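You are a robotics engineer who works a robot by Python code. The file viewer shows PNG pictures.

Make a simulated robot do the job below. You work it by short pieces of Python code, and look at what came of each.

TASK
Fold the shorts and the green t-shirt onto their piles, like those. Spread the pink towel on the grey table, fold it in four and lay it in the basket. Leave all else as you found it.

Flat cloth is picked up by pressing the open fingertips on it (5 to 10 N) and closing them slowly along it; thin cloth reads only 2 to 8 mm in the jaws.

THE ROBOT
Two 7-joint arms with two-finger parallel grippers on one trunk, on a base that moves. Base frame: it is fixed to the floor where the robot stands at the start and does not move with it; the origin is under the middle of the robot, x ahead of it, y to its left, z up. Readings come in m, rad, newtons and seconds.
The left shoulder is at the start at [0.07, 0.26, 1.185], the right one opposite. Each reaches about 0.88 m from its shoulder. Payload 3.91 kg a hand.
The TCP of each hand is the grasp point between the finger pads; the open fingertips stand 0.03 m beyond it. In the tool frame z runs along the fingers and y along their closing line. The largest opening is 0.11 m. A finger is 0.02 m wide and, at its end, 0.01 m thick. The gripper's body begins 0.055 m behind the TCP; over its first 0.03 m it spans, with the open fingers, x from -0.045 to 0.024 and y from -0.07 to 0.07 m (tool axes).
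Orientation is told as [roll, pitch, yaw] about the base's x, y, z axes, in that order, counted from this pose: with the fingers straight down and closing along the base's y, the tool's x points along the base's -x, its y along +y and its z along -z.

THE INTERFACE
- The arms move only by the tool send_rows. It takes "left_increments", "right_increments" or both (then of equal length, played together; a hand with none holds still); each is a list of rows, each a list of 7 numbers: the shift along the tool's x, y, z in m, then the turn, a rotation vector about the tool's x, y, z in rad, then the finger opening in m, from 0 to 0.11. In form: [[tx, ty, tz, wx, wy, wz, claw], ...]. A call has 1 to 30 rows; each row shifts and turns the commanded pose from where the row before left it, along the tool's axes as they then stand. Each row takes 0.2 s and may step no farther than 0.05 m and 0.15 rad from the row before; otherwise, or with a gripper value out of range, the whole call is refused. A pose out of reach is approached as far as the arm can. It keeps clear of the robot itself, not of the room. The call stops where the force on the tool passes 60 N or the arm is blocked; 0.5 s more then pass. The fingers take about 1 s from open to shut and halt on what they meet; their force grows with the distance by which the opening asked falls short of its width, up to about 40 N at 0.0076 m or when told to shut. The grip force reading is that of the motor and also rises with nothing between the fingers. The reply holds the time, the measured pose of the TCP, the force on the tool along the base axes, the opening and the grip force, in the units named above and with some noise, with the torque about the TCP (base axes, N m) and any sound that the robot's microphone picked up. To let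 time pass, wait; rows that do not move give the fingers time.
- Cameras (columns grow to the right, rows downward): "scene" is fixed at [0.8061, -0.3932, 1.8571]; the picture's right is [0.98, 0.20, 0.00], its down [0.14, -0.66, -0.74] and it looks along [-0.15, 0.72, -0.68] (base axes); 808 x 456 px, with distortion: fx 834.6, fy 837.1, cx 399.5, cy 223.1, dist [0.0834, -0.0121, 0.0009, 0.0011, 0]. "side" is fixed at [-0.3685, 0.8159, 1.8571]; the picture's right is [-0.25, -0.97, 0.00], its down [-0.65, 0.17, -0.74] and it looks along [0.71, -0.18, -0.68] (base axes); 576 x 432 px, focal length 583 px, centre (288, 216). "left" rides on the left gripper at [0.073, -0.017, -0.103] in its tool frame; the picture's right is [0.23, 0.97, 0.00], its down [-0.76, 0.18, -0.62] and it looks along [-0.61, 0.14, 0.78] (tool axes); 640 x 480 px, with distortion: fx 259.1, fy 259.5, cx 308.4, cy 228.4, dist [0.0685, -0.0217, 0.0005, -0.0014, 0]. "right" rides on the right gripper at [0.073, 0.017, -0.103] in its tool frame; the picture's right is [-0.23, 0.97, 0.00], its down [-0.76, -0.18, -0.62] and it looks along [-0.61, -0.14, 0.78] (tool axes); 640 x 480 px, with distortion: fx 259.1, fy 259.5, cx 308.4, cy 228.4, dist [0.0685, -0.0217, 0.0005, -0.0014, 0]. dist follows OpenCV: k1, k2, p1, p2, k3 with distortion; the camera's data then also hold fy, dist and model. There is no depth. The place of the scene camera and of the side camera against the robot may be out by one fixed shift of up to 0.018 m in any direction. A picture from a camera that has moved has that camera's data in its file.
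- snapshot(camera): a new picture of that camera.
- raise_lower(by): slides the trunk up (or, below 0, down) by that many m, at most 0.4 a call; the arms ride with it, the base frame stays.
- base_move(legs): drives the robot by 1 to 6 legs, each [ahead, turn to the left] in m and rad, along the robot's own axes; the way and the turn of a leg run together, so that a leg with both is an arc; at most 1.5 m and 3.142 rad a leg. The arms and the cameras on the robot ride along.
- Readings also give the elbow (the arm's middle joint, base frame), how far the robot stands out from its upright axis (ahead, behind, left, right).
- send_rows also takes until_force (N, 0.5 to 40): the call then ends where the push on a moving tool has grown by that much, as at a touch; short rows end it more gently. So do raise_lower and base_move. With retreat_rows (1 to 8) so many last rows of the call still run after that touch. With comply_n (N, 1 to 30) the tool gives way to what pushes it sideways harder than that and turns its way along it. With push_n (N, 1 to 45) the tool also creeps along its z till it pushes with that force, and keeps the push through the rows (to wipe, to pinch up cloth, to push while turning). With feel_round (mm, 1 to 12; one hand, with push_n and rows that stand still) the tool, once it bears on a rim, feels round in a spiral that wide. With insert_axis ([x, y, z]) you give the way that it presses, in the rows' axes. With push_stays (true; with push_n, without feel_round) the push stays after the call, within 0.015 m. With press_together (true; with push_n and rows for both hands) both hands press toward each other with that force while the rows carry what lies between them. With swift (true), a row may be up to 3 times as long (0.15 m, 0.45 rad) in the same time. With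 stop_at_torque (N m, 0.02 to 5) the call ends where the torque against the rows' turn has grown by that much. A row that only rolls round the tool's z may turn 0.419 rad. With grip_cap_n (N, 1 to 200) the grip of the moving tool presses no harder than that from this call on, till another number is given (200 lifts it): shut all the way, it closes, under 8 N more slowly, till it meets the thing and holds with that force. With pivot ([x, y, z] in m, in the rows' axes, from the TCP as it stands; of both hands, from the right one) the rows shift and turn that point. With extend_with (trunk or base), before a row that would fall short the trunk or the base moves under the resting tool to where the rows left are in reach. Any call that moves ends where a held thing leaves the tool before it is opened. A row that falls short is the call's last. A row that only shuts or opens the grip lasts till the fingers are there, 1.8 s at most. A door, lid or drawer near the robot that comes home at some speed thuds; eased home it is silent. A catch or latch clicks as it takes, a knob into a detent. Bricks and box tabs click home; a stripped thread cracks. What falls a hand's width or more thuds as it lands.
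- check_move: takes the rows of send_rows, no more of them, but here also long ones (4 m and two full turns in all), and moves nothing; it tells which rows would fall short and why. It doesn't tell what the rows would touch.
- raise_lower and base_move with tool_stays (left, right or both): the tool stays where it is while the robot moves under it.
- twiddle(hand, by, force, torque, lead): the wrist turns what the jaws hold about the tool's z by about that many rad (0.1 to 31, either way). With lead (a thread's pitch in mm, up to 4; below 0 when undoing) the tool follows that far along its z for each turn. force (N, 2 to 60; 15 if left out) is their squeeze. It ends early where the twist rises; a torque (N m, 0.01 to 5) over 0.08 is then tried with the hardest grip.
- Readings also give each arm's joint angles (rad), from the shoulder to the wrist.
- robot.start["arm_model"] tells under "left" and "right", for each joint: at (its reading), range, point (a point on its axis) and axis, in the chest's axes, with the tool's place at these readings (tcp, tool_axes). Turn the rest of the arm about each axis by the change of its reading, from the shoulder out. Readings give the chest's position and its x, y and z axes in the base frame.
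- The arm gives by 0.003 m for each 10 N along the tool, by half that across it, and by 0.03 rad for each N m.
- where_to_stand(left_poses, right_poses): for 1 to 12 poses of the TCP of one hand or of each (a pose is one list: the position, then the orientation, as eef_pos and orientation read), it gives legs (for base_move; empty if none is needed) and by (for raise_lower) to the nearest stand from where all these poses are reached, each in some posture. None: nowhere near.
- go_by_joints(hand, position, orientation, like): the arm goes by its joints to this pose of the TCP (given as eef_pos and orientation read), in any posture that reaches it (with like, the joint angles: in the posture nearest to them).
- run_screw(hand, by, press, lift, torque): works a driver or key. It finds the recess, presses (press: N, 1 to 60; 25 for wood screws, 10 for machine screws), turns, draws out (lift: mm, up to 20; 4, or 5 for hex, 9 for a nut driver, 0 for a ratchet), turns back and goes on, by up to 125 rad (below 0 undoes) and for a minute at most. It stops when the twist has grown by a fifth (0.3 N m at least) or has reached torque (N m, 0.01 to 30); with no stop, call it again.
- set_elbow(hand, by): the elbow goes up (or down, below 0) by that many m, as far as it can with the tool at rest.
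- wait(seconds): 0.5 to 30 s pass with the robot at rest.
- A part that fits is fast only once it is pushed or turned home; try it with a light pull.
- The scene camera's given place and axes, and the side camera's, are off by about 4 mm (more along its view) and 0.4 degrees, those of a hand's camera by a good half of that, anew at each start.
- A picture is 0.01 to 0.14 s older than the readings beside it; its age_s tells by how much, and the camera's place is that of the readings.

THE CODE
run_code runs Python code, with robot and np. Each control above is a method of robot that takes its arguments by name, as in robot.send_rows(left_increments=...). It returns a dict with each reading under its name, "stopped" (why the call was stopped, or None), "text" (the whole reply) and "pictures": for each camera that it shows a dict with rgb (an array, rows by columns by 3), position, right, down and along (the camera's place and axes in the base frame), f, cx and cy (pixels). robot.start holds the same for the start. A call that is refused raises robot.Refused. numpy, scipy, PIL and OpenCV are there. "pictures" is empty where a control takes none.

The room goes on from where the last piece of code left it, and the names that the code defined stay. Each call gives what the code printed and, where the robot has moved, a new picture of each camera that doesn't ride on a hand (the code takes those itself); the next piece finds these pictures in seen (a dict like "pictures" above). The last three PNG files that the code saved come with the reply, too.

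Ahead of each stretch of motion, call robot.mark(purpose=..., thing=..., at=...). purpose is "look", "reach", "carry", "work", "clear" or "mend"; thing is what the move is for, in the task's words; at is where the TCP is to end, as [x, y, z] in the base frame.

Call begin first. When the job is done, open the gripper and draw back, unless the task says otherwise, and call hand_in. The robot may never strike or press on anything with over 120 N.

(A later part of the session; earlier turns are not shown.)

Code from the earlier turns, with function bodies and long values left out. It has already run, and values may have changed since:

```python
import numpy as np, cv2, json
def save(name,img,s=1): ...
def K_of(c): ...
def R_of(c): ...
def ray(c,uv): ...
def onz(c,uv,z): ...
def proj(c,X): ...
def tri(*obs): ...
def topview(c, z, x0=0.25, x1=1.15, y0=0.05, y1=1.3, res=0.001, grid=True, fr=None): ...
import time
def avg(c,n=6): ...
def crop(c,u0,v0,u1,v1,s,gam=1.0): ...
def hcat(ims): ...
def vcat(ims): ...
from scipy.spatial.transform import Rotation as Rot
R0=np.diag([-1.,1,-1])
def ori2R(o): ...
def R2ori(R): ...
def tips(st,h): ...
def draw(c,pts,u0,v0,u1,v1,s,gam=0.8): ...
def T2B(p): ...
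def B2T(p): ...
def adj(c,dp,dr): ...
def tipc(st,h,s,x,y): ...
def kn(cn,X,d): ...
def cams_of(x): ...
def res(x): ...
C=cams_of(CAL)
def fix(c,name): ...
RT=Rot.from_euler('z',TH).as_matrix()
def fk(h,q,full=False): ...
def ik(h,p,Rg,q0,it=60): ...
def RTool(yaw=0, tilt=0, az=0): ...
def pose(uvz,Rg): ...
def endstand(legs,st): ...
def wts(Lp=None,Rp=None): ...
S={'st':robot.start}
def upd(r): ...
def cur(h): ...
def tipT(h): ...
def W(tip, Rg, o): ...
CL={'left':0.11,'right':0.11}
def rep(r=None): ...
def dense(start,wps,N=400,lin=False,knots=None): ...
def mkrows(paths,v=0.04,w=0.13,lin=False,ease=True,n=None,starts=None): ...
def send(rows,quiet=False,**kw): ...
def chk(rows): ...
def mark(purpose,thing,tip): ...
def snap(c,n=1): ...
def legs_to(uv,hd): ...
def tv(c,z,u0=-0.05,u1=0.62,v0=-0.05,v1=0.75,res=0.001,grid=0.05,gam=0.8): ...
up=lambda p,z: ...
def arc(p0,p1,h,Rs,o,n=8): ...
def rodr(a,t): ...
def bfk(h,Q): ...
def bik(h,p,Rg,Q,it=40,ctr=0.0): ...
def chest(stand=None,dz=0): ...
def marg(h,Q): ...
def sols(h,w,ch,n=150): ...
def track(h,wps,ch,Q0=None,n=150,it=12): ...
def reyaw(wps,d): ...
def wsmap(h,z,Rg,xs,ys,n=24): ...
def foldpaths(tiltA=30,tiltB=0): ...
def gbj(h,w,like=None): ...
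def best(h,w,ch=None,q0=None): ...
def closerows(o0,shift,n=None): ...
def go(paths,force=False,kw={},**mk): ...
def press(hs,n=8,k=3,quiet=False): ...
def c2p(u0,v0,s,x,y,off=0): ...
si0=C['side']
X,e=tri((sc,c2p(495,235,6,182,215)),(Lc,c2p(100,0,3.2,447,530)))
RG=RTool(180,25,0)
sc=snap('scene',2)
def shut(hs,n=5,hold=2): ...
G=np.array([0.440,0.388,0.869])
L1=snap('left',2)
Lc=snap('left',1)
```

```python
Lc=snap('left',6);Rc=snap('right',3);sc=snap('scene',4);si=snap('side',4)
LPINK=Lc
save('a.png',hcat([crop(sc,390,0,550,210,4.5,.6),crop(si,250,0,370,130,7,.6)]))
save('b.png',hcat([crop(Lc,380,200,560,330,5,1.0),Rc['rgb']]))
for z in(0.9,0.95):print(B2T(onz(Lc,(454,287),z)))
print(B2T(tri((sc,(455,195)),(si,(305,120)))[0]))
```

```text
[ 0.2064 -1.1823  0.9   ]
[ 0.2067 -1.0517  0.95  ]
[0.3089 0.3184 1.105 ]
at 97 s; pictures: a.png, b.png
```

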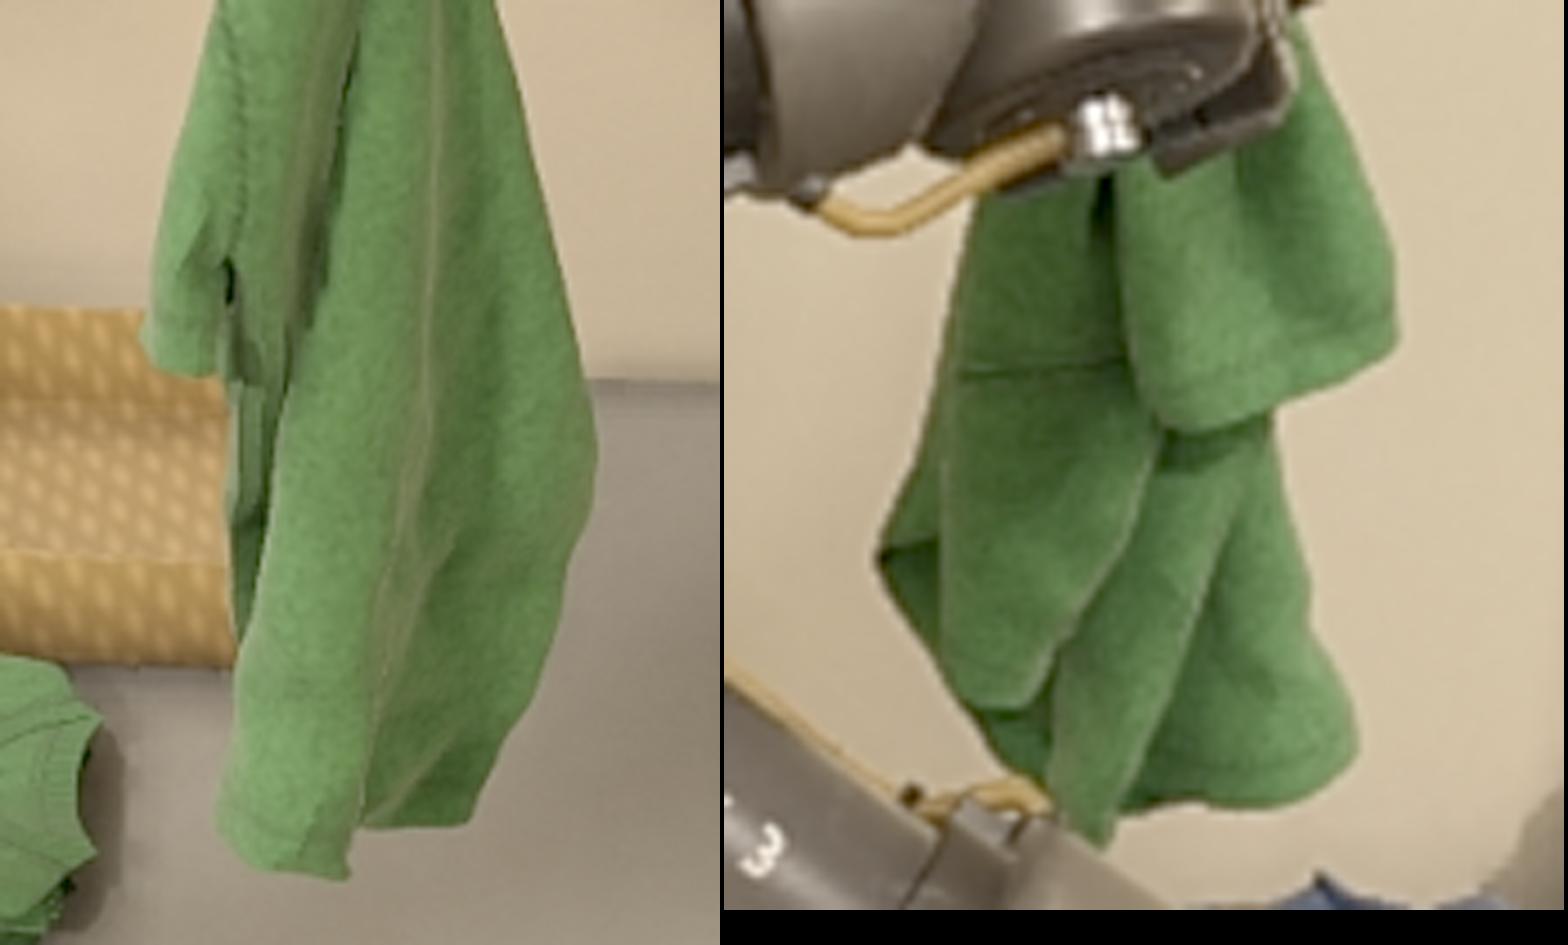

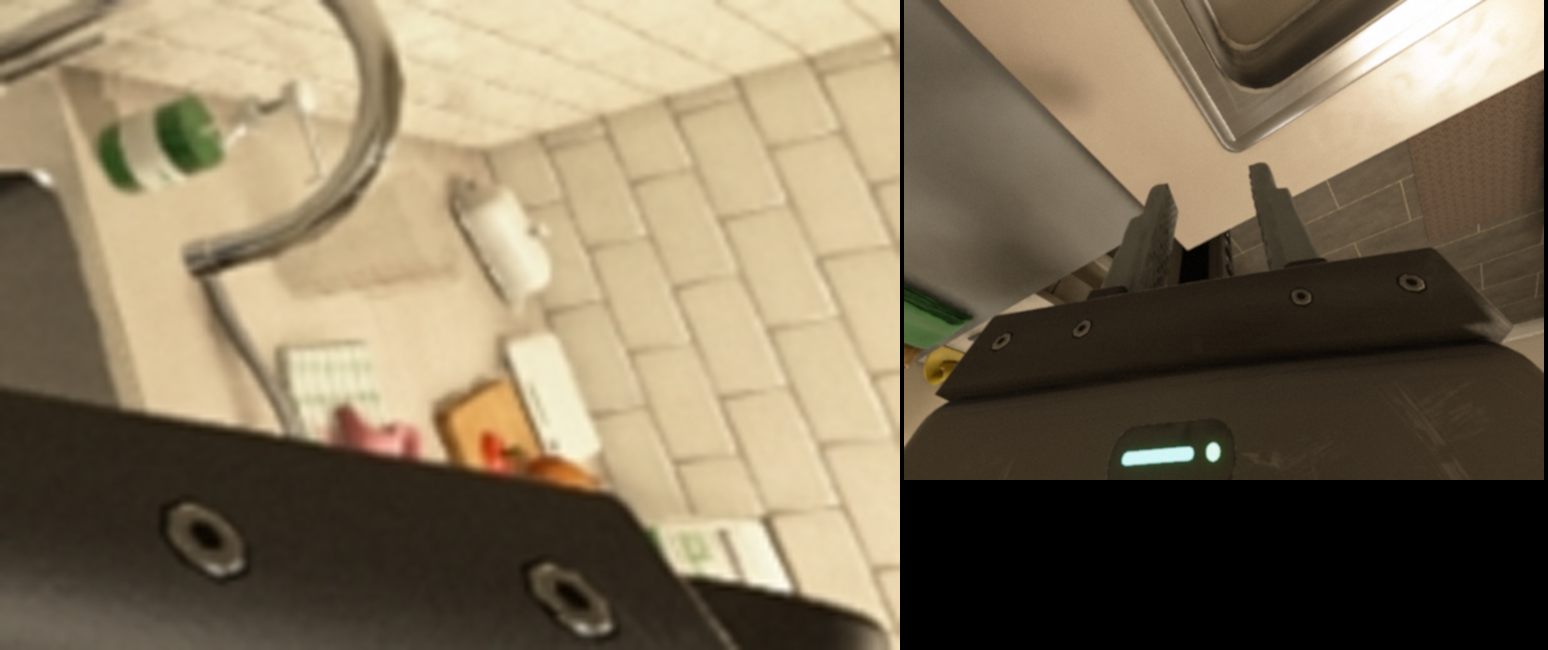

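```python
for a,b in[((348,880),(1100,850)),((220,810),(1100,850)),((470,822),(1350,760)),((470,822),(1100,850)),((348,880),(1350,760)),((597,450),(878,555)),((597,450),(1350,760)),((145,335),(1160,425)),((145,335),(1395,340)),((235,520),(990,705))]:
    X,e=tri((sc,c2p(390,0,4.5,*a)),(si,c2p(250,0,7,*b,724)));print(a,b,B2T(X),e)
def RD(az,el,roll=0):
    # fingers point to azimuth az, elevation el (deg, - is down); roll 0: camera on top; roll about the fingers
    return RT@Rot.from_euler('z',az,degrees=True).as_matrix()@Rot.from_euler('y',-(90+el),degrees=True).as_matrix()@Rot.from_euler('z',180,degrees=True).as_matrix()@R0@Rot.from_euler('z',roll,degrees=True).as_matrix()
print(RT.T@RD(0,0))
q0=S['st']['right_joint angles']
for az in(30,50,70,90):
  for el in(-20,0,25):
    Rg=RD(az,el);d=RT.T@Rg[:,2];out=[]
    for tip in[np.array((0.30,0.30,1.12)),np.array((0.30,0.2,1.12))]:
        t=track('right',[W(tip-d*k,Rg,0) for k in(0.18,0.12,0.06,0)],chest(),n=60)
        out.append(None if t is None else (round(t[0],2),t[1][-1].round(1)))
    print(az,el,out)
```

```text
(348, 880) (1100, 850) [0.3223 0.3207 1.099 ] [0.0105, 0.0105]
(220, 810) (1100, 850) [0.2851 0.3328 1.12  ] [0.0159, 0.0159]
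(470, 822) (1350, 760) [0.3307 0.2544 1.1442] [0.0252, 0.0252]
(470, 822) (1100, 850) [0.3466 0.3246 1.102 ] [0.0087, 0.0087]
(348, 880) (1350, 760) [0.3086 0.2518 1.1403] [0.0071, 0.0071]
(597, 450) (878, 555) [0.3809 0.3852 1.2032] [0.004, 0.004]
(597, 450) (1350, 760) [0.3268 0.2901 1.2035] [0.0747, 0.0747]
(145, 335) (1160, 425) [0.2551 0.334  1.2854] [0.0116, 0.0116]
(145, 335) (1395, 340) [0.2499 0.2721 1.3131] [0.0007, 0.0007]
(235, 520) (990, 705) [0.281  0.3777 1.1908] [0.0093, 0.0093]
[[ 0.  0.  1.]
 [-0. -1. -0.]
 [ 1. -0. -0.]]
30 -20 [(np.float64(0.03), array([ 0.8, -0.1, -1.1,  1.9,  0. , -1.2, -2.4])), None]
30 0 [(np.float64(0.05), array([ 0.2, -0.4, -0.7,  1.8,  0.1, -0.6,  3. ])), None]
30 25 [(np.float64(0.11), array([ 0.7, -0.1, -1.6,  1.5,  1. , -0.1, -2.7])), (np.float64(0.21), array([ 0.8,  0.2, -1.6,  1.7,  1. , -0.1, -2.6]))]
50 -20 [(np.float64(0.12), array([ 1.7,  0.1, -2.1,  1.8,  0. , -0.6, -1.3])), (np.float64(0.08), array([ 1.6,  0.4, -2. ,  2. ,  0. , -0.5, -1.5]))]
50 0 [(np.float64(0.22), array([ 1.4,  0.1, -2.1,  1.7,  0.7, -0.6, -1.9])), (np.float64(0.2), array([ 1. ,  0.4, -1.5,  1.9,  0.2, -0.4, -2.1]))]
50 25 [(np.float64(0.48), array([ 0.9,  0.1, -1.7,  1.5,  0.8,  0. , -2.3])), (np.float64(0.63), array([ 0.8,  0.3, -1.4,  1.6,  0.6,  0.2, -2.3]))]
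70 -20 [(np.float64(0.5), array([ 1.1,  0.1, -1.1,  1.6, -0.7, -0.2, -2. ])), (np.float64(0.52), array([ 1.1,  0.4, -1. ,  1.7, -0.8, -0.1, -2. ]))]
70 0 [(np.float64(0.58), array([ 1.3,  0.2, -1.9,  1.6,  0.3,  0. , -1.8])), (np.float64(0.64), array([ 0.8,  0.3, -0.8,  1.7, -0.7,  0.1, -2.3]))]
70 25 [(np.float64(0.51), array([ 0.9,  0.1, -1.5,  1.3,  0.4,  0.5, -2.1])), (np.float64(0.73), array([ 0.9,  0.3, -1.5,  1.5,  0.4,  0.5, -2. ]))]
90 -20 [(np.float64(0.54), array([ 1.5,  0.1, -1.7,  1.3, -0.2,  0.5, -1.8])), (np.float64(0.75), array([ 1.5,  0.4, -1.7,  1.5, -0.3,  0.6, -1.9]))]
90 0 [(np.float64(0.56), array([ 1.2,  0.2, -1.6,  1.3, -0. ,  0.6, -1.9])), (np.float64(0.76), array([ 1.2,  0.4, -1.5,  1.4, -0.2,  0.7, -2. ]))]
90 25 [(np.float64(0.42), array([ 1. ,  0. , -1.3,  1. ,  0.1,  0.9, -2. ])), (np.float64(0.55), array([ 0.9,  0.2, -1.3,  1.2,  0.1,  1. , -2. ]))]
at 97 s; pictures: none, as the robot has not moved
```

```python
mark('reach','green t-shirt',(0.31,0.31,1.12))
go({'right':[W((0.20,-0.03,1.12),RD(40,-45),0.06),W((0.25,0.13,1.16),RD(70,0),0.08)]},v=0.04)
Rc=snap('right',1);sc=snap('scene',1);si=snap('side',1)
save('a.png',crop(Rc,120,0,520,300,3.5,.6))
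save('b.png',hcat([crop(sc,390,0,550,210,4,.6),crop(si,250,0,370,130,6,.6)]))
```

```text
check(19 rows,/1): every row is in reach
t 101.5 stopped None base [-0.2693  0.1975] -9.2 chest z 1.301
  left tip [0.2772 0.3295 1.4194] ori [  53.6   54.6 -150.6] F [-0.1, -0.1, 0.3] open 0.0039 grip 27.5 elb [0.03 0.7  1.51] q [ 2.55  0.93 -1.72  2.38 -1.09 -0.26  0.16]
  right tip [0.2496 0.1301 1.1606] ori [ 61.4  89.8 -48.6] F [-0.1, 0.2, 0.3] open 0.0803 grip 0.1 elb [ 0.02 -0.34  1.21] q [ 1.3   0.7  -1.67  1.96  0.14  0.14 -1.88]
  # right joints allow a turn about the tool's z of: [5.061, -1.222]
at 102 s; pictures: scene, side, a.png, b.png
```

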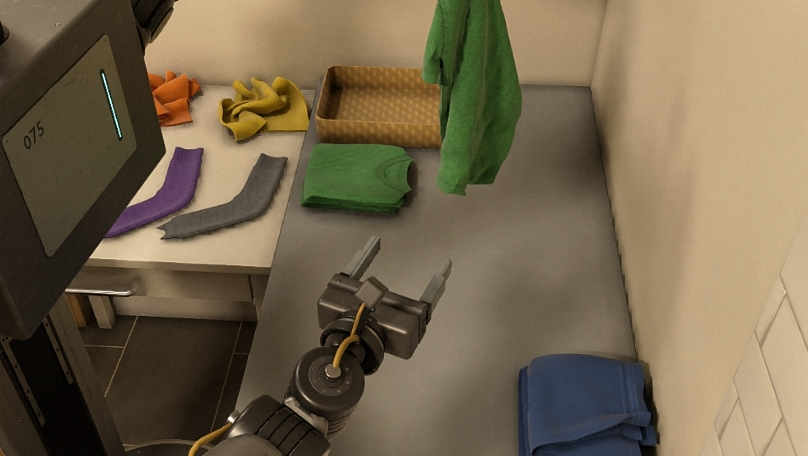

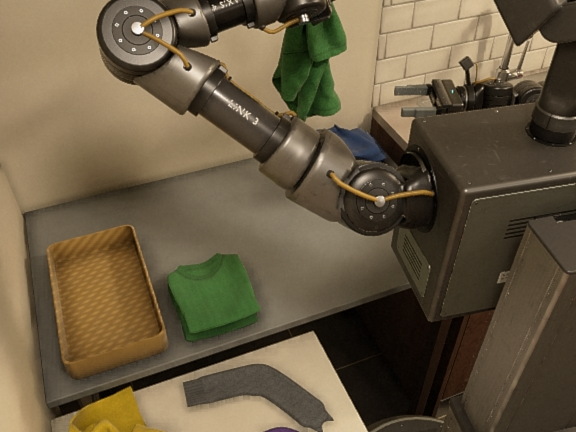

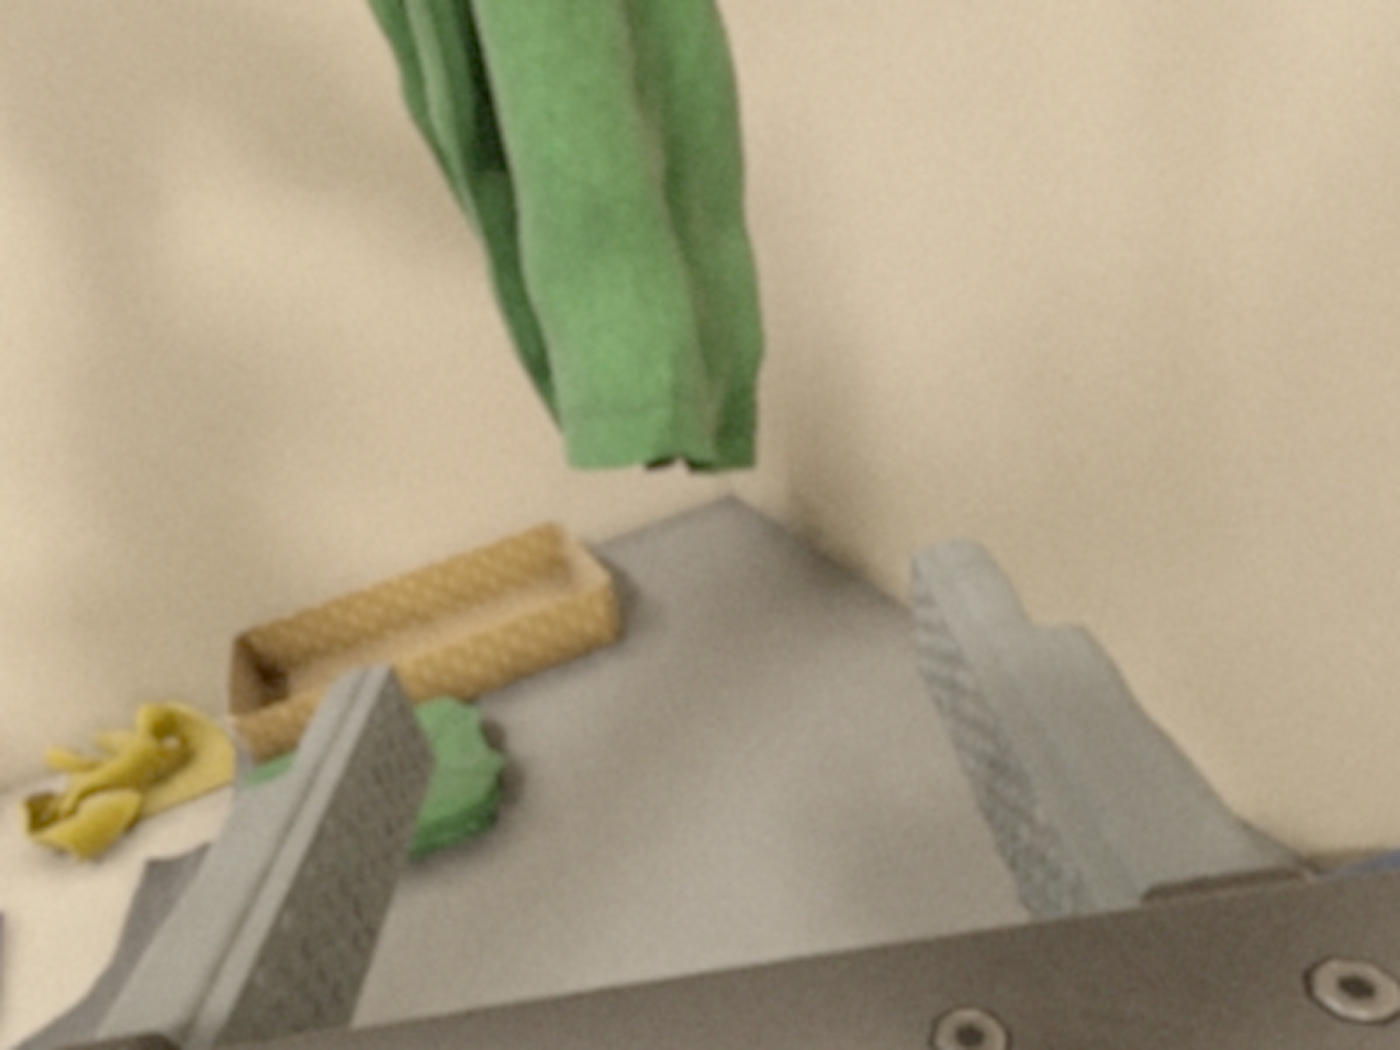

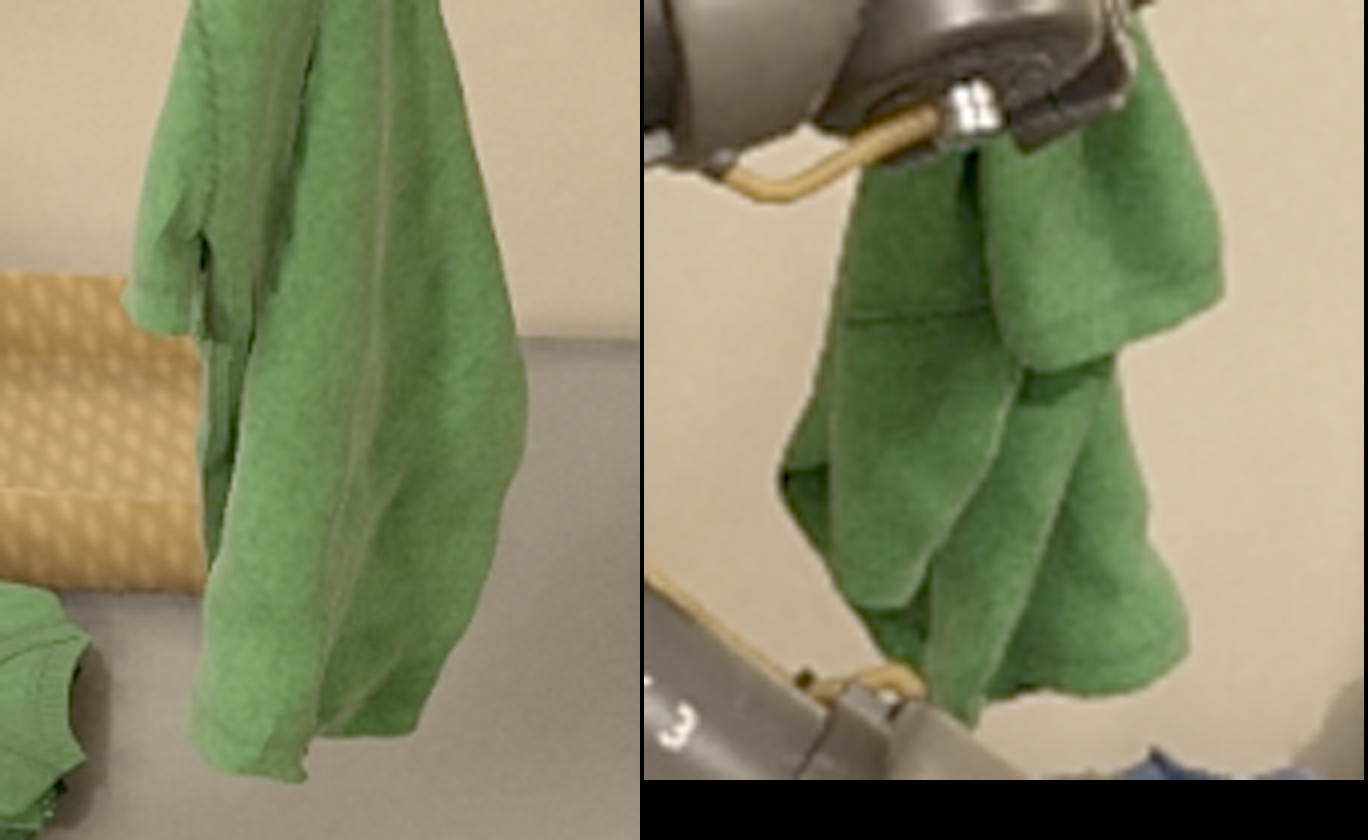

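```python
mark('work','green t-shirt',(0.25,0.33,1.25))
r=go({'left':[W((0.265,0.33,1.33),RTool(215,35,0),0),W((0.25,0.33,1.25),RTool(275,8,0),0)]},v=0.035,w=0.12)
time.sleep(2.5)
Rc=snap('right',2);sc=snap('scene',2);si=snap('side',2);Lc=snap('left',2)
save('a.png',hcat([crop(Rc,170,0,470,260,2.8,.6),crop(Lc,170,50,470,310,2.8,.6)]))
save('b.png',hcat([crop(sc,360,30,540,300,3.6,.6),crop(si,250,50,370,200,6,.6)]))
```

```text
check(18 rows,/1): every row is in reach
t 105.9 stopped None base [-0.2693  0.1975] -9.2 chest z 1.3009
  left tip [0.2506 0.3303 1.2498] ori [  8.4  -0.8 -85.4] F [-0.1, 0.0, 0.0] open 0.0039 grip 27.0 elb [0.09 0.55 1.57] q [ 2.46  0.47 -2.07  1.95 -1.23  0.56  1.64]
  right tip [0.2494 0.1305 1.1604] ori [ 31.   89.8 -79.1] F [0.1, -0.4, 0.4] open 0.0803 grip 0.1 elb [ 0.02 -0.34  1.21] q [ 1.3   0.7  -1.67  1.96  0.14  0.13 -1.88]
  # left joints allow a turn about the tool's z of: [4.712, -1.396]
at 108 s; pictures: scene, side, a.png, b.png
```

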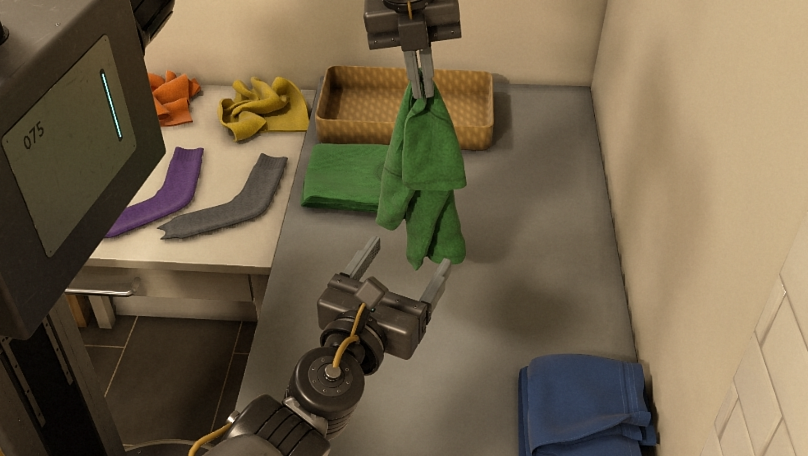

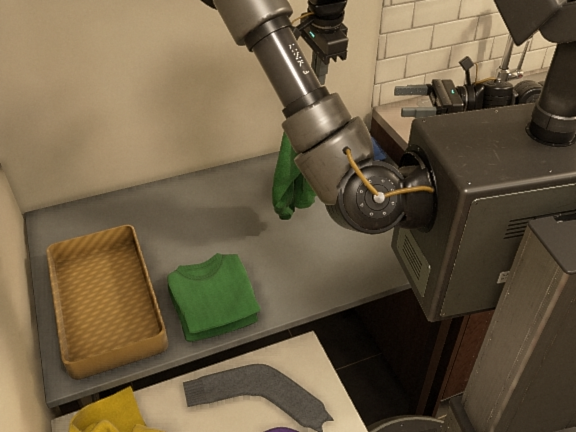

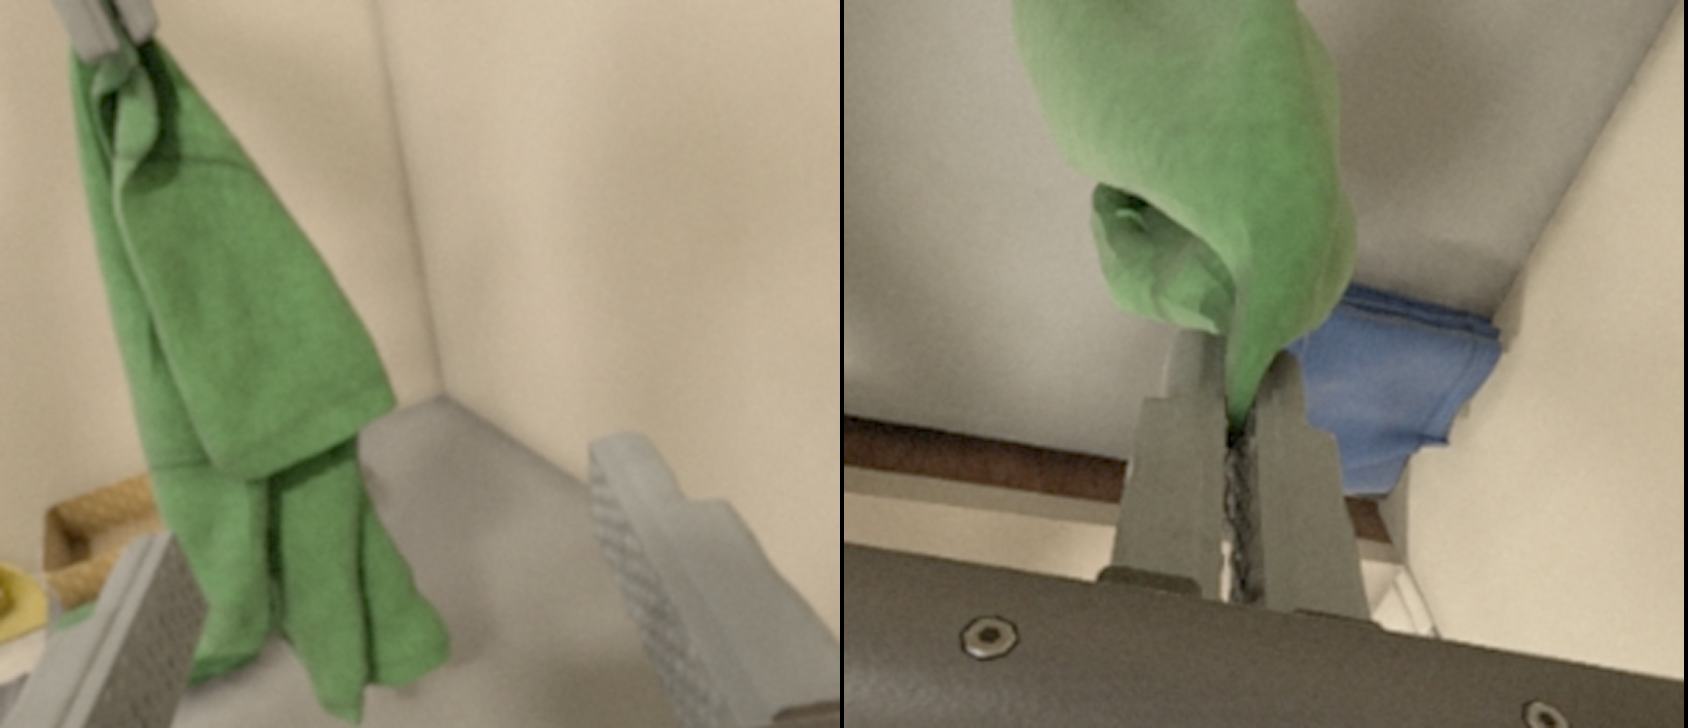

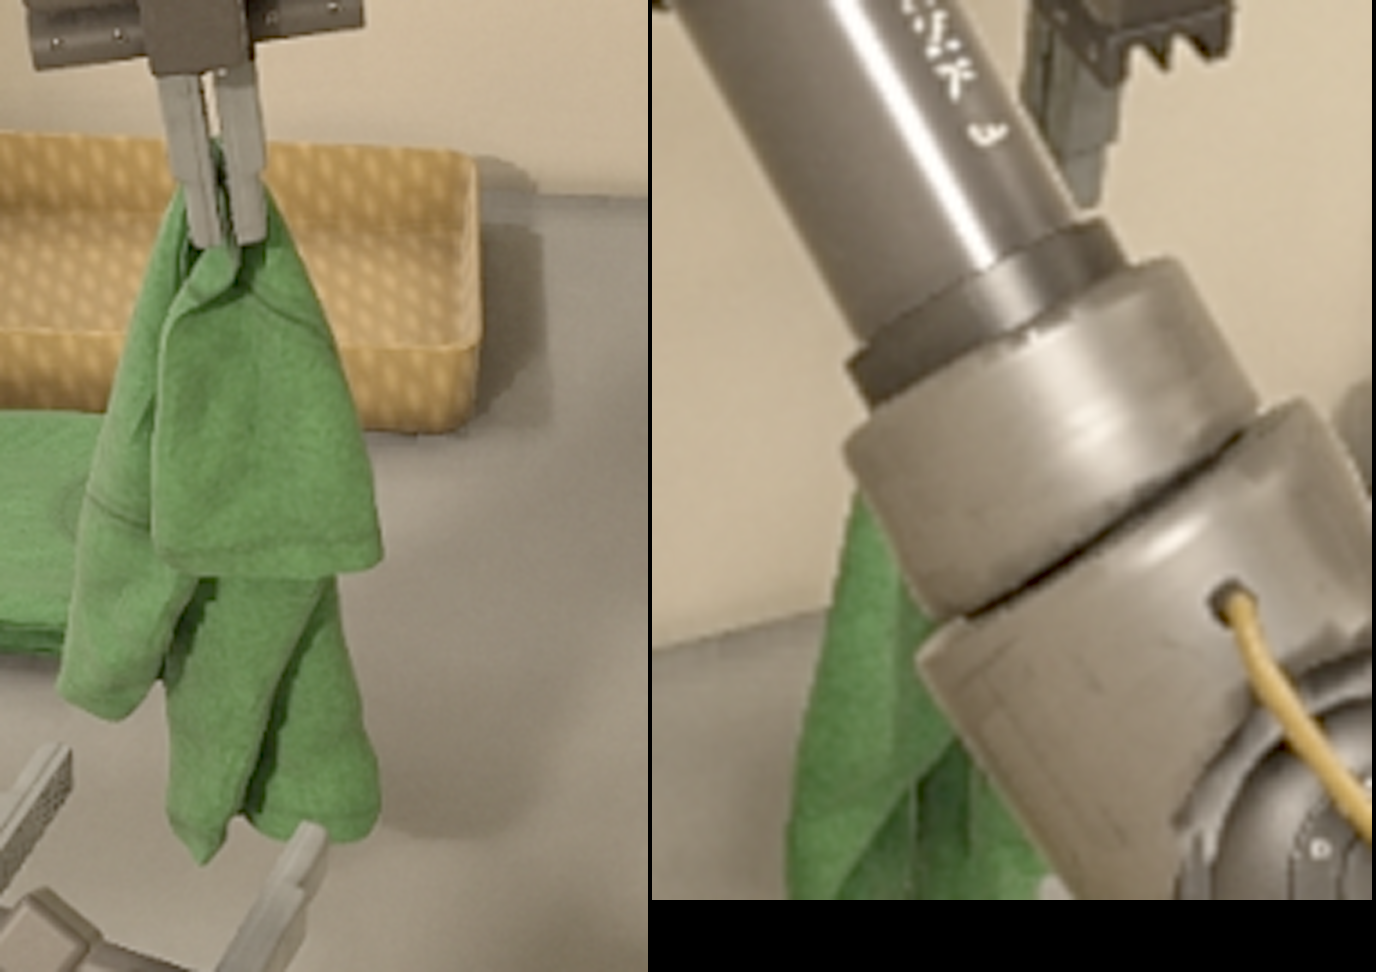

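```python
for a,b in[((88,492),(150,468)),((60,688),(185,680)),((160,565),(235,478)),((383,558),(395,405)),((205,862),(357,722))]:
    X,e=tri((sc,c2p(360,30,3.6,*a)),(Rc,c2p(170,0,2.8,*b)));print(a,B2T(X),e)
mark('reach','green t-shirt',(0.24,0.28,1.12))
r=go({'left':[W((0.25,0.33,1.26),RTool(342,8,0),0)],'right':[W((0.215,0.155,1.10),RD(78,0),0.06)]},v=0.035,w=0.11)
time.sleep(2.5)
Rc=snap('right',2);sc=snap('scene',2);si=snap('side',2);Lc=snap('left',2)
save('a.png',hcat([crop(Rc,170,0,470,260,2.8,.6),crop(Lc,170,50,470,310,2.8,.6)]))
save('b.png',hcat([crop(sc,360,30,540,300,3.6,.6),crop(si,250,90,370,240,6,.6)]))
```

```text
(88, 492) [0.1953 0.3501 1.1097] [0.0015, 0.0015]
(60, 688) [0.1712 0.3593 0.9892] [0.0124, 0.0124]
(160, 565) [0.2278 0.311  1.107 ] [0.0, 0.0]
(383, 558) [0.3117 0.3232 1.1069] [0.0021, 0.0021]
(205, 862) [0.2453 0.3568 0.8997] [0.0012, 0.0012]
check(12 rows,/1): every row is in reach
t 110.6 stopped None base [-0.2693  0.1975] -9.2 chest z 1.3012
  left tip [0.2501 0.3295 1.2597] ori [  2.5  -7.5 -18.4] F [-0.3, -0.2, -0.2] open 0.0039 grip 26.8 elb [0.09 0.55 1.56] q [ 2.46  0.47 -2.04  1.92 -1.28  0.58  2.78]
  right tip [0.2157 0.1549 1.1008] ori [-141.    89.8  116.9] F [0.3, 0.3, 0.4] open 0.0593 grip 0.1 elb [ 0.02 -0.32  1.18] q [ 1.2   0.64 -1.72  1.88  0.15  0.29 -1.99]
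  # left joints allow a turn about the tool's z of: [5.934, -0.175]
  # right joints allow a turn about the tool's z of: [5.236, -1.047]
at 111 s; pictures: scene, side, a.png, b.png
```

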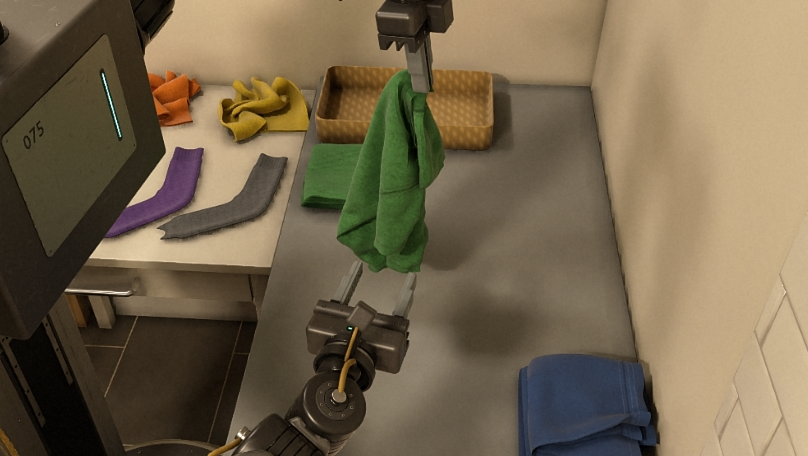

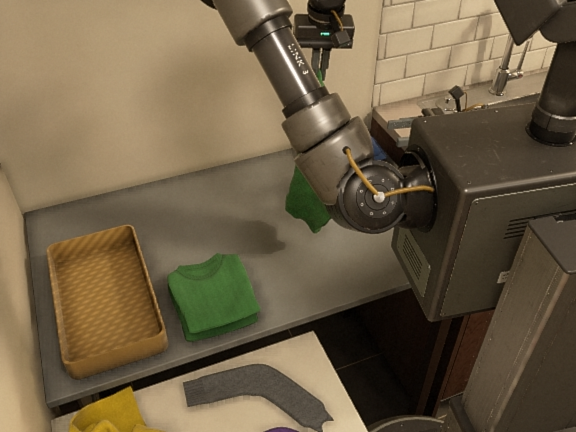

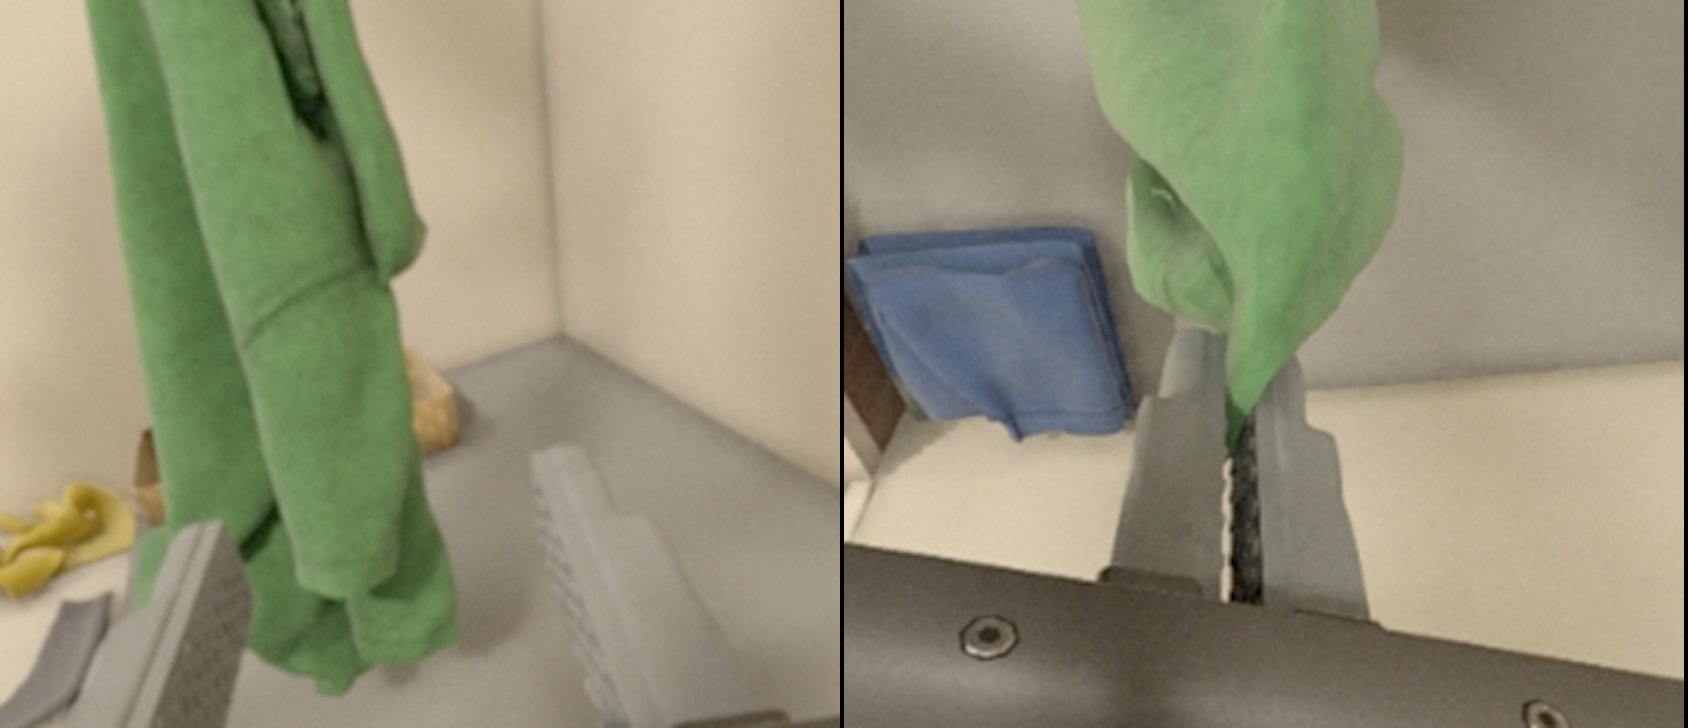

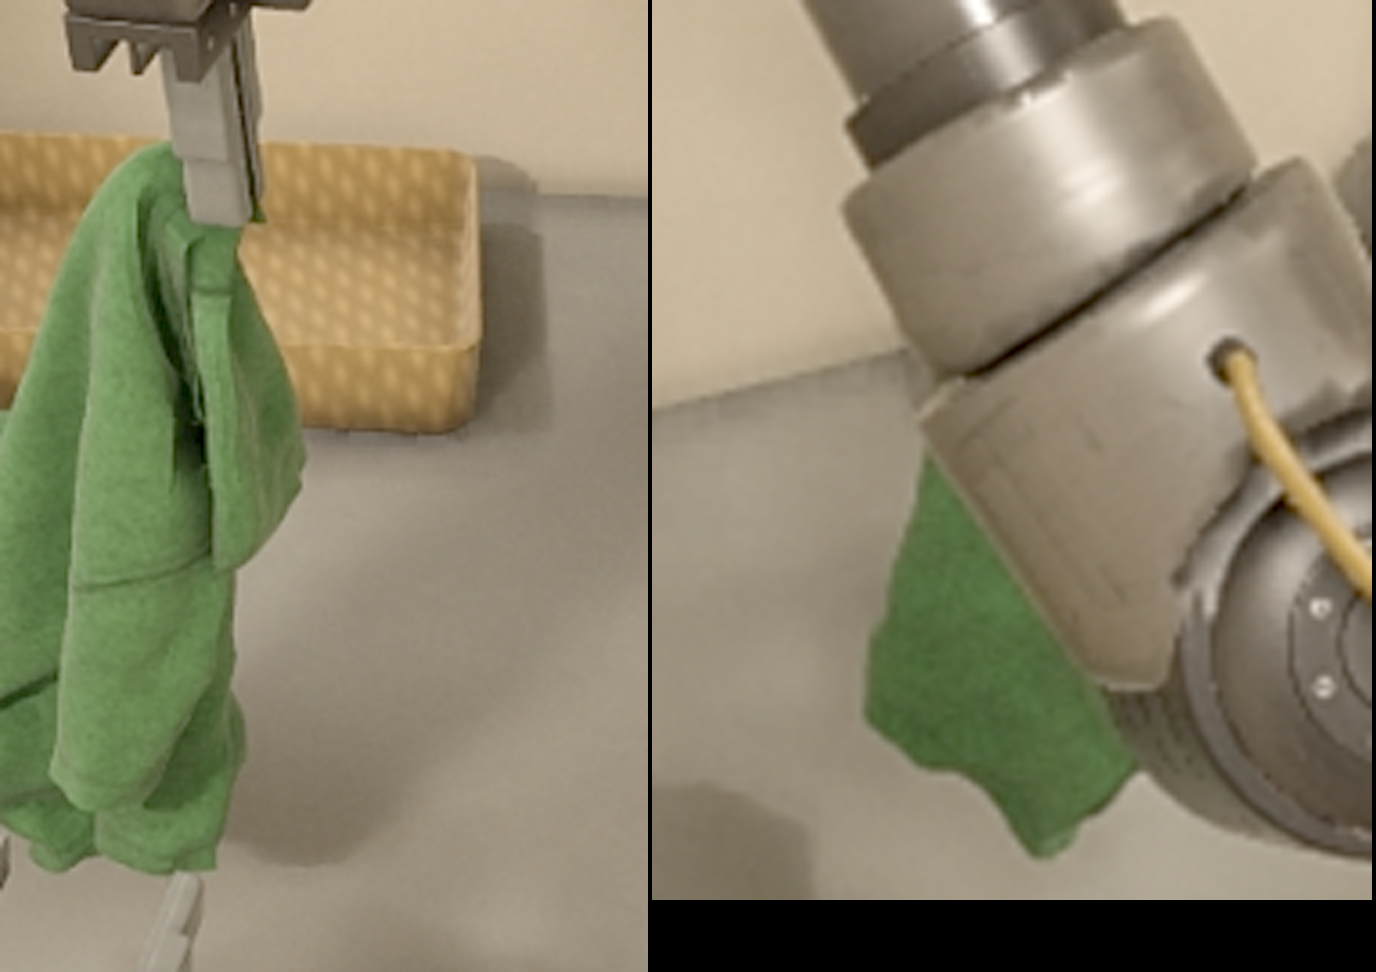

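```python
Rc=snap('right',5);sc=snap('scene',5)
save('a.png',hcat([crop(sc,385,55,465,200,7,.55),crop(Rc,230,0,350,130,7,.55)]))
for a,b in[((225,567),(385,278)),((72,590),(245,345)),((205,432),(322,135)),((303,480),(425,232))]:
    X,e=tri((sc,c2p(360,30,3.6,*a)),(Rc,c2p(170,0,2.8,*b)));print(a,B2T(X),e)
def onv(c,uv,v):
    o,d=ray(c,uv);o=B2T(o);d=RT.T@d;return o+d*(v-o[1])/d[1]
def onu(c,uv,u):
    o,d=ray(c,uv);o=B2T(o);d=RT.T@d;return o+d*(u-o[0])/d[0]
for v in(0.29,0.30,0.31,0.32):print(onv(sc,c2p(360,30,3.6,210,292),v))
print((proj(sc,T2B(tipT('left')))[0]+.5-[360,30])*3.6)
```

```text
(225, 567) [0.251  0.3068 1.112 ] [0.0022, 0.0022]
(72, 590) [0.1947 0.292  1.1087] [0.0009, 0.0009]
(205, 432) [0.2426 0.3324 1.1557] [0.0007, 0.0007]
(303, 480) [0.2796 0.3612 1.1125] [0.0017, 0.0017]
[0.2459 0.29   1.2491]
[0.2455 0.3    1.2421]
[0.245  0.31   1.2351]
[0.2446 0.32   1.228 ]
[228.2828 202.6418]
at 111 s; pictures: a.png
```

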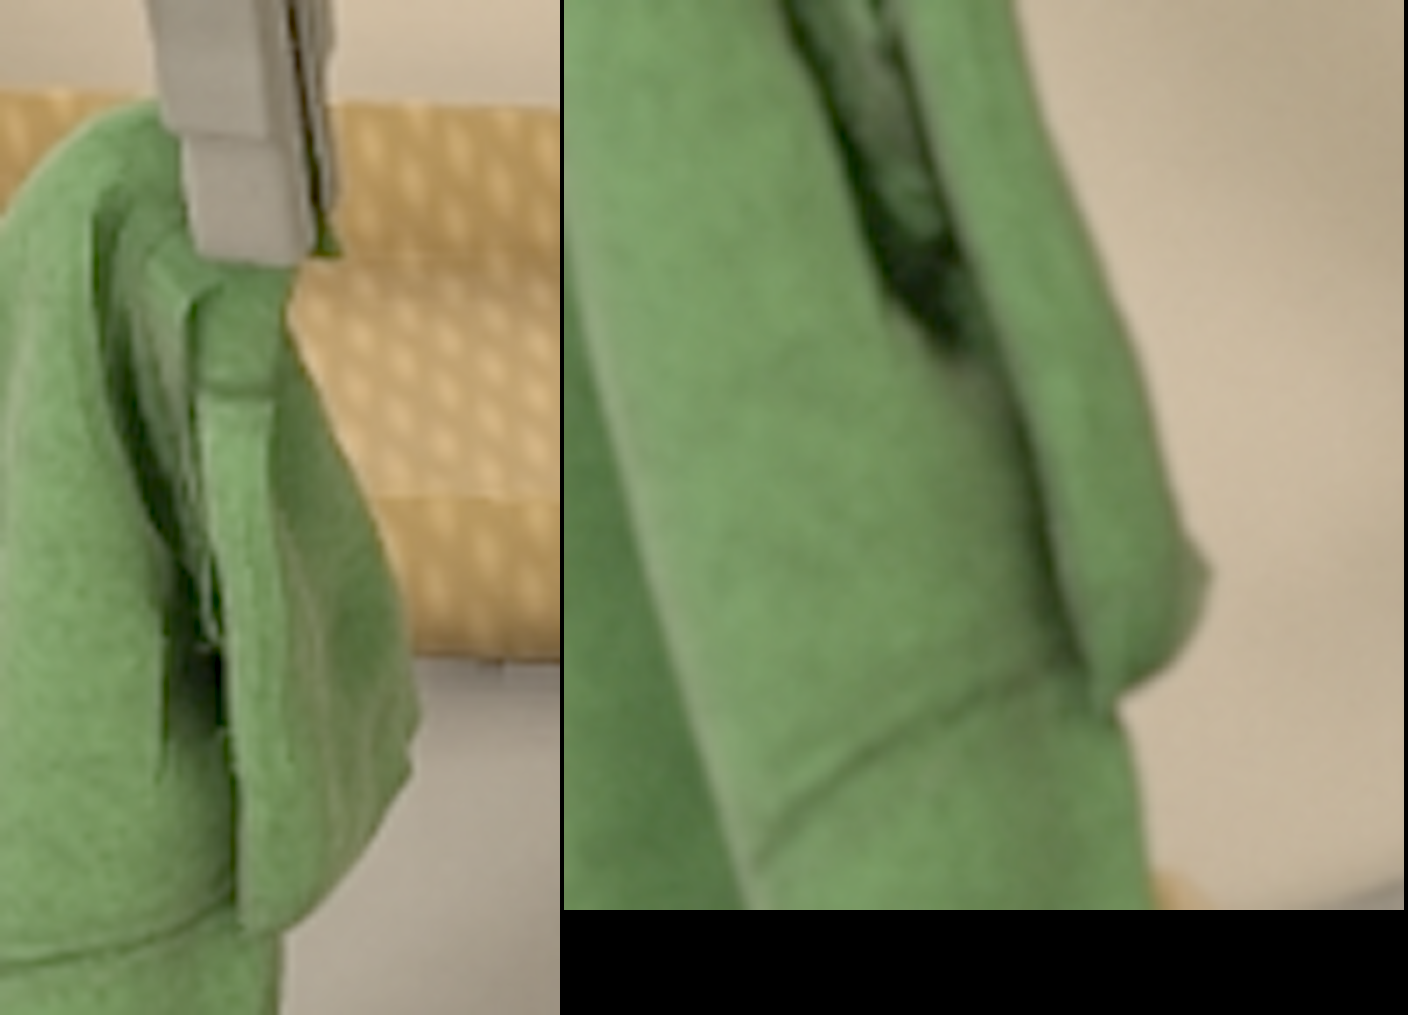

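```python
RH=RD(78,0);d=RT.T@RH[:,2];G=np.array([0.253,0.324,1.221])
mark('reach','green t-shirt',G)
go({'right':[W(G-0.10*d-[0,0,0.02],RH,0.04),W(G-0.055*d,RH,0.028)]},v=0.035)
Rc=snap('right',4);sc=snap('scene',3)
save('a.png',hcat([crop(sc,370,45,470,200,6,.55),crop(Rc,220,40,400,260,4.2,.55)]))
```

```text
check(7 rows,/1): every row is in reach
t 113.3 stopped None base [-0.2693  0.1975] -9.2 chest z 1.3006
  left tip [0.2504 0.3294 1.2593] ori [  2.5  -7.5 -18. ] F [-0.1, -0.2, 0.1] open 0.0039 grip 26.4 elb [0.09 0.55 1.56] q [ 2.46  0.47 -2.04  1.92 -1.28  0.58  2.79]
  right tip [0.2406 0.2703 1.2212] ori [ 59.9  89.7 -41.9] F [0.2, 0.0, 0.5] open 0.0285 grip 0.1 elb [ 0.09 -0.24  1.24] q [ 1.4   0.38 -1.61  1.87  0.04  0.04 -1.75]
  # right joints allow a turn about the tool's z of: [5.061, -1.396]
at 113 s; pictures: scene, side, a.png
```

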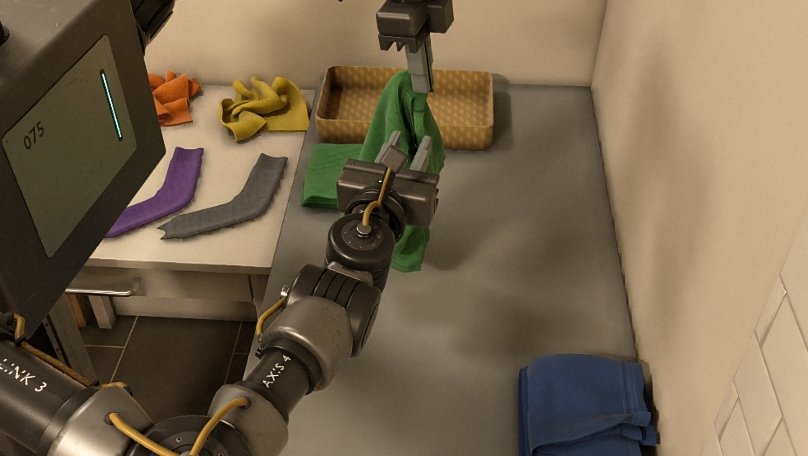

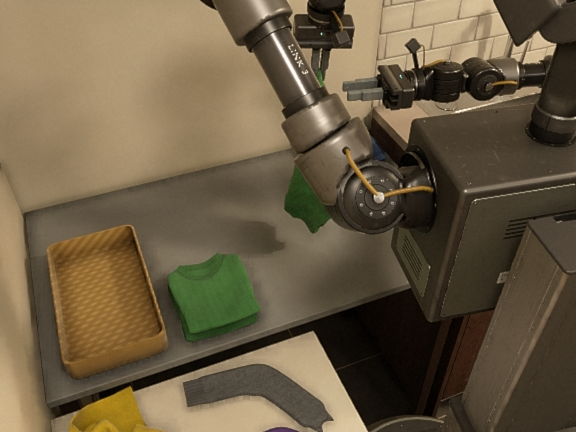

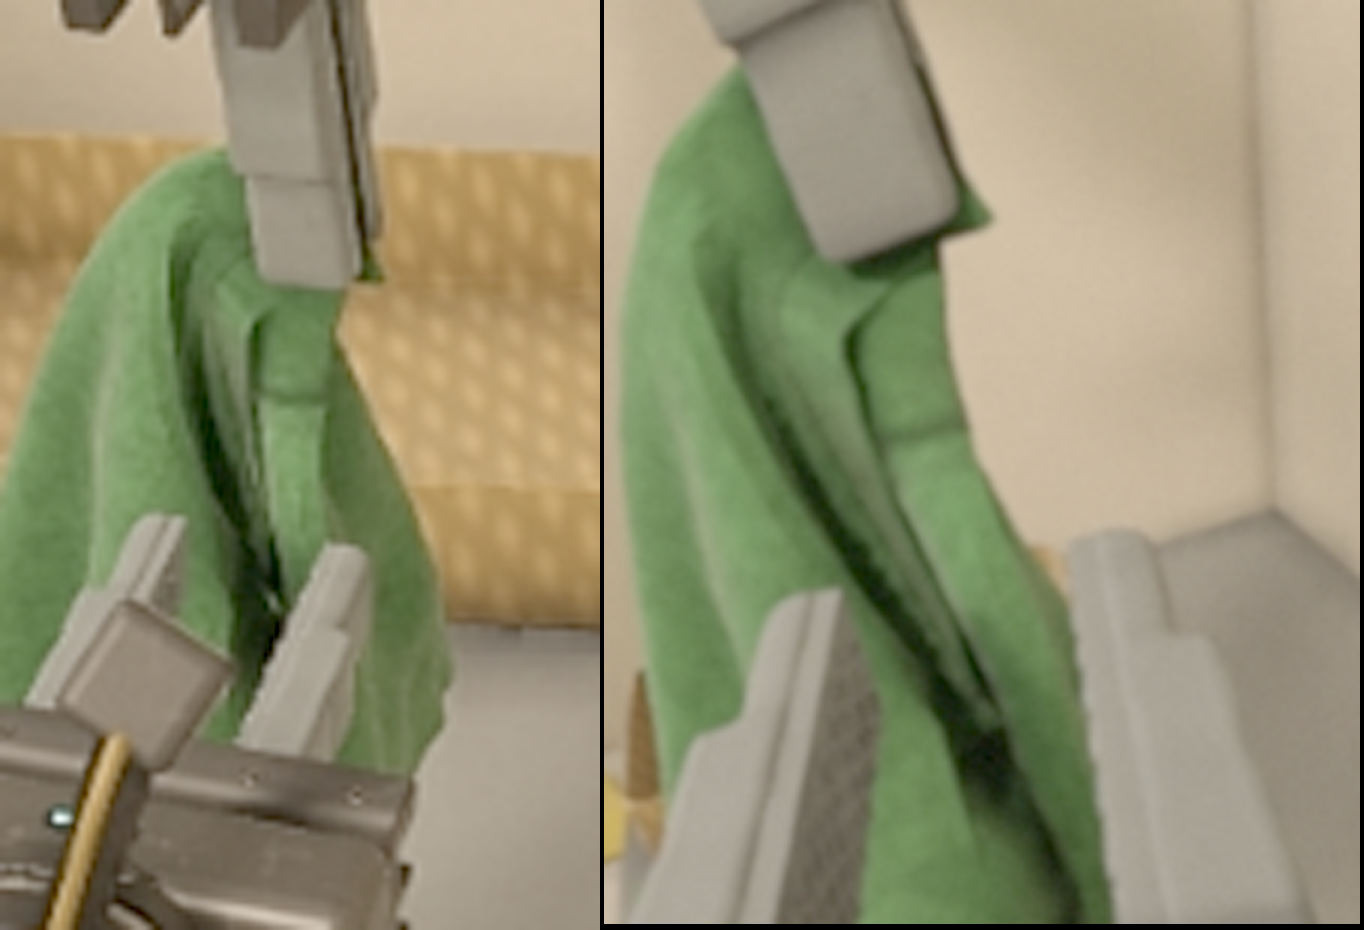

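```python
for n,a,b in[('seam',(292,400),(922,437)),('collar tip',(250,320),(845,335)),('left tip corner',(262,283),(830,262))]:
    X,e=tri((sc,c2p(370,45,6,*a)),(Rc,c2p(220,40,4.2,*b,604)));print(n,B2T(X),e)
def tipsW(w):
    p,Rg,o=w;return np.array([p+Rg@np.array([x,s*y,0.03]) for s in(1,-1) for y in (o/2,o/2+0.009) for x in(-.01,.01)])
G=np.array([0.252,0.328,1.219])
save('a.png',hcat([draw(sc,tipsW(W(G,RH,0.024)),370,45,470,200,6,.55),draw(Rc,tipsW(W(G,RH,0.024)),220,40,400,260,4.2,.55)]))
```

```text
seam [0.2437 0.3177 1.2295] [0.0016, 0.0016]
collar tip [0.2352 0.3187 1.2483] [0.0006, 0.0006]
left tip corner [0.2369 0.3174 1.2587] [0.0014, 0.0014]
at 113 s; pictures: a.png
```

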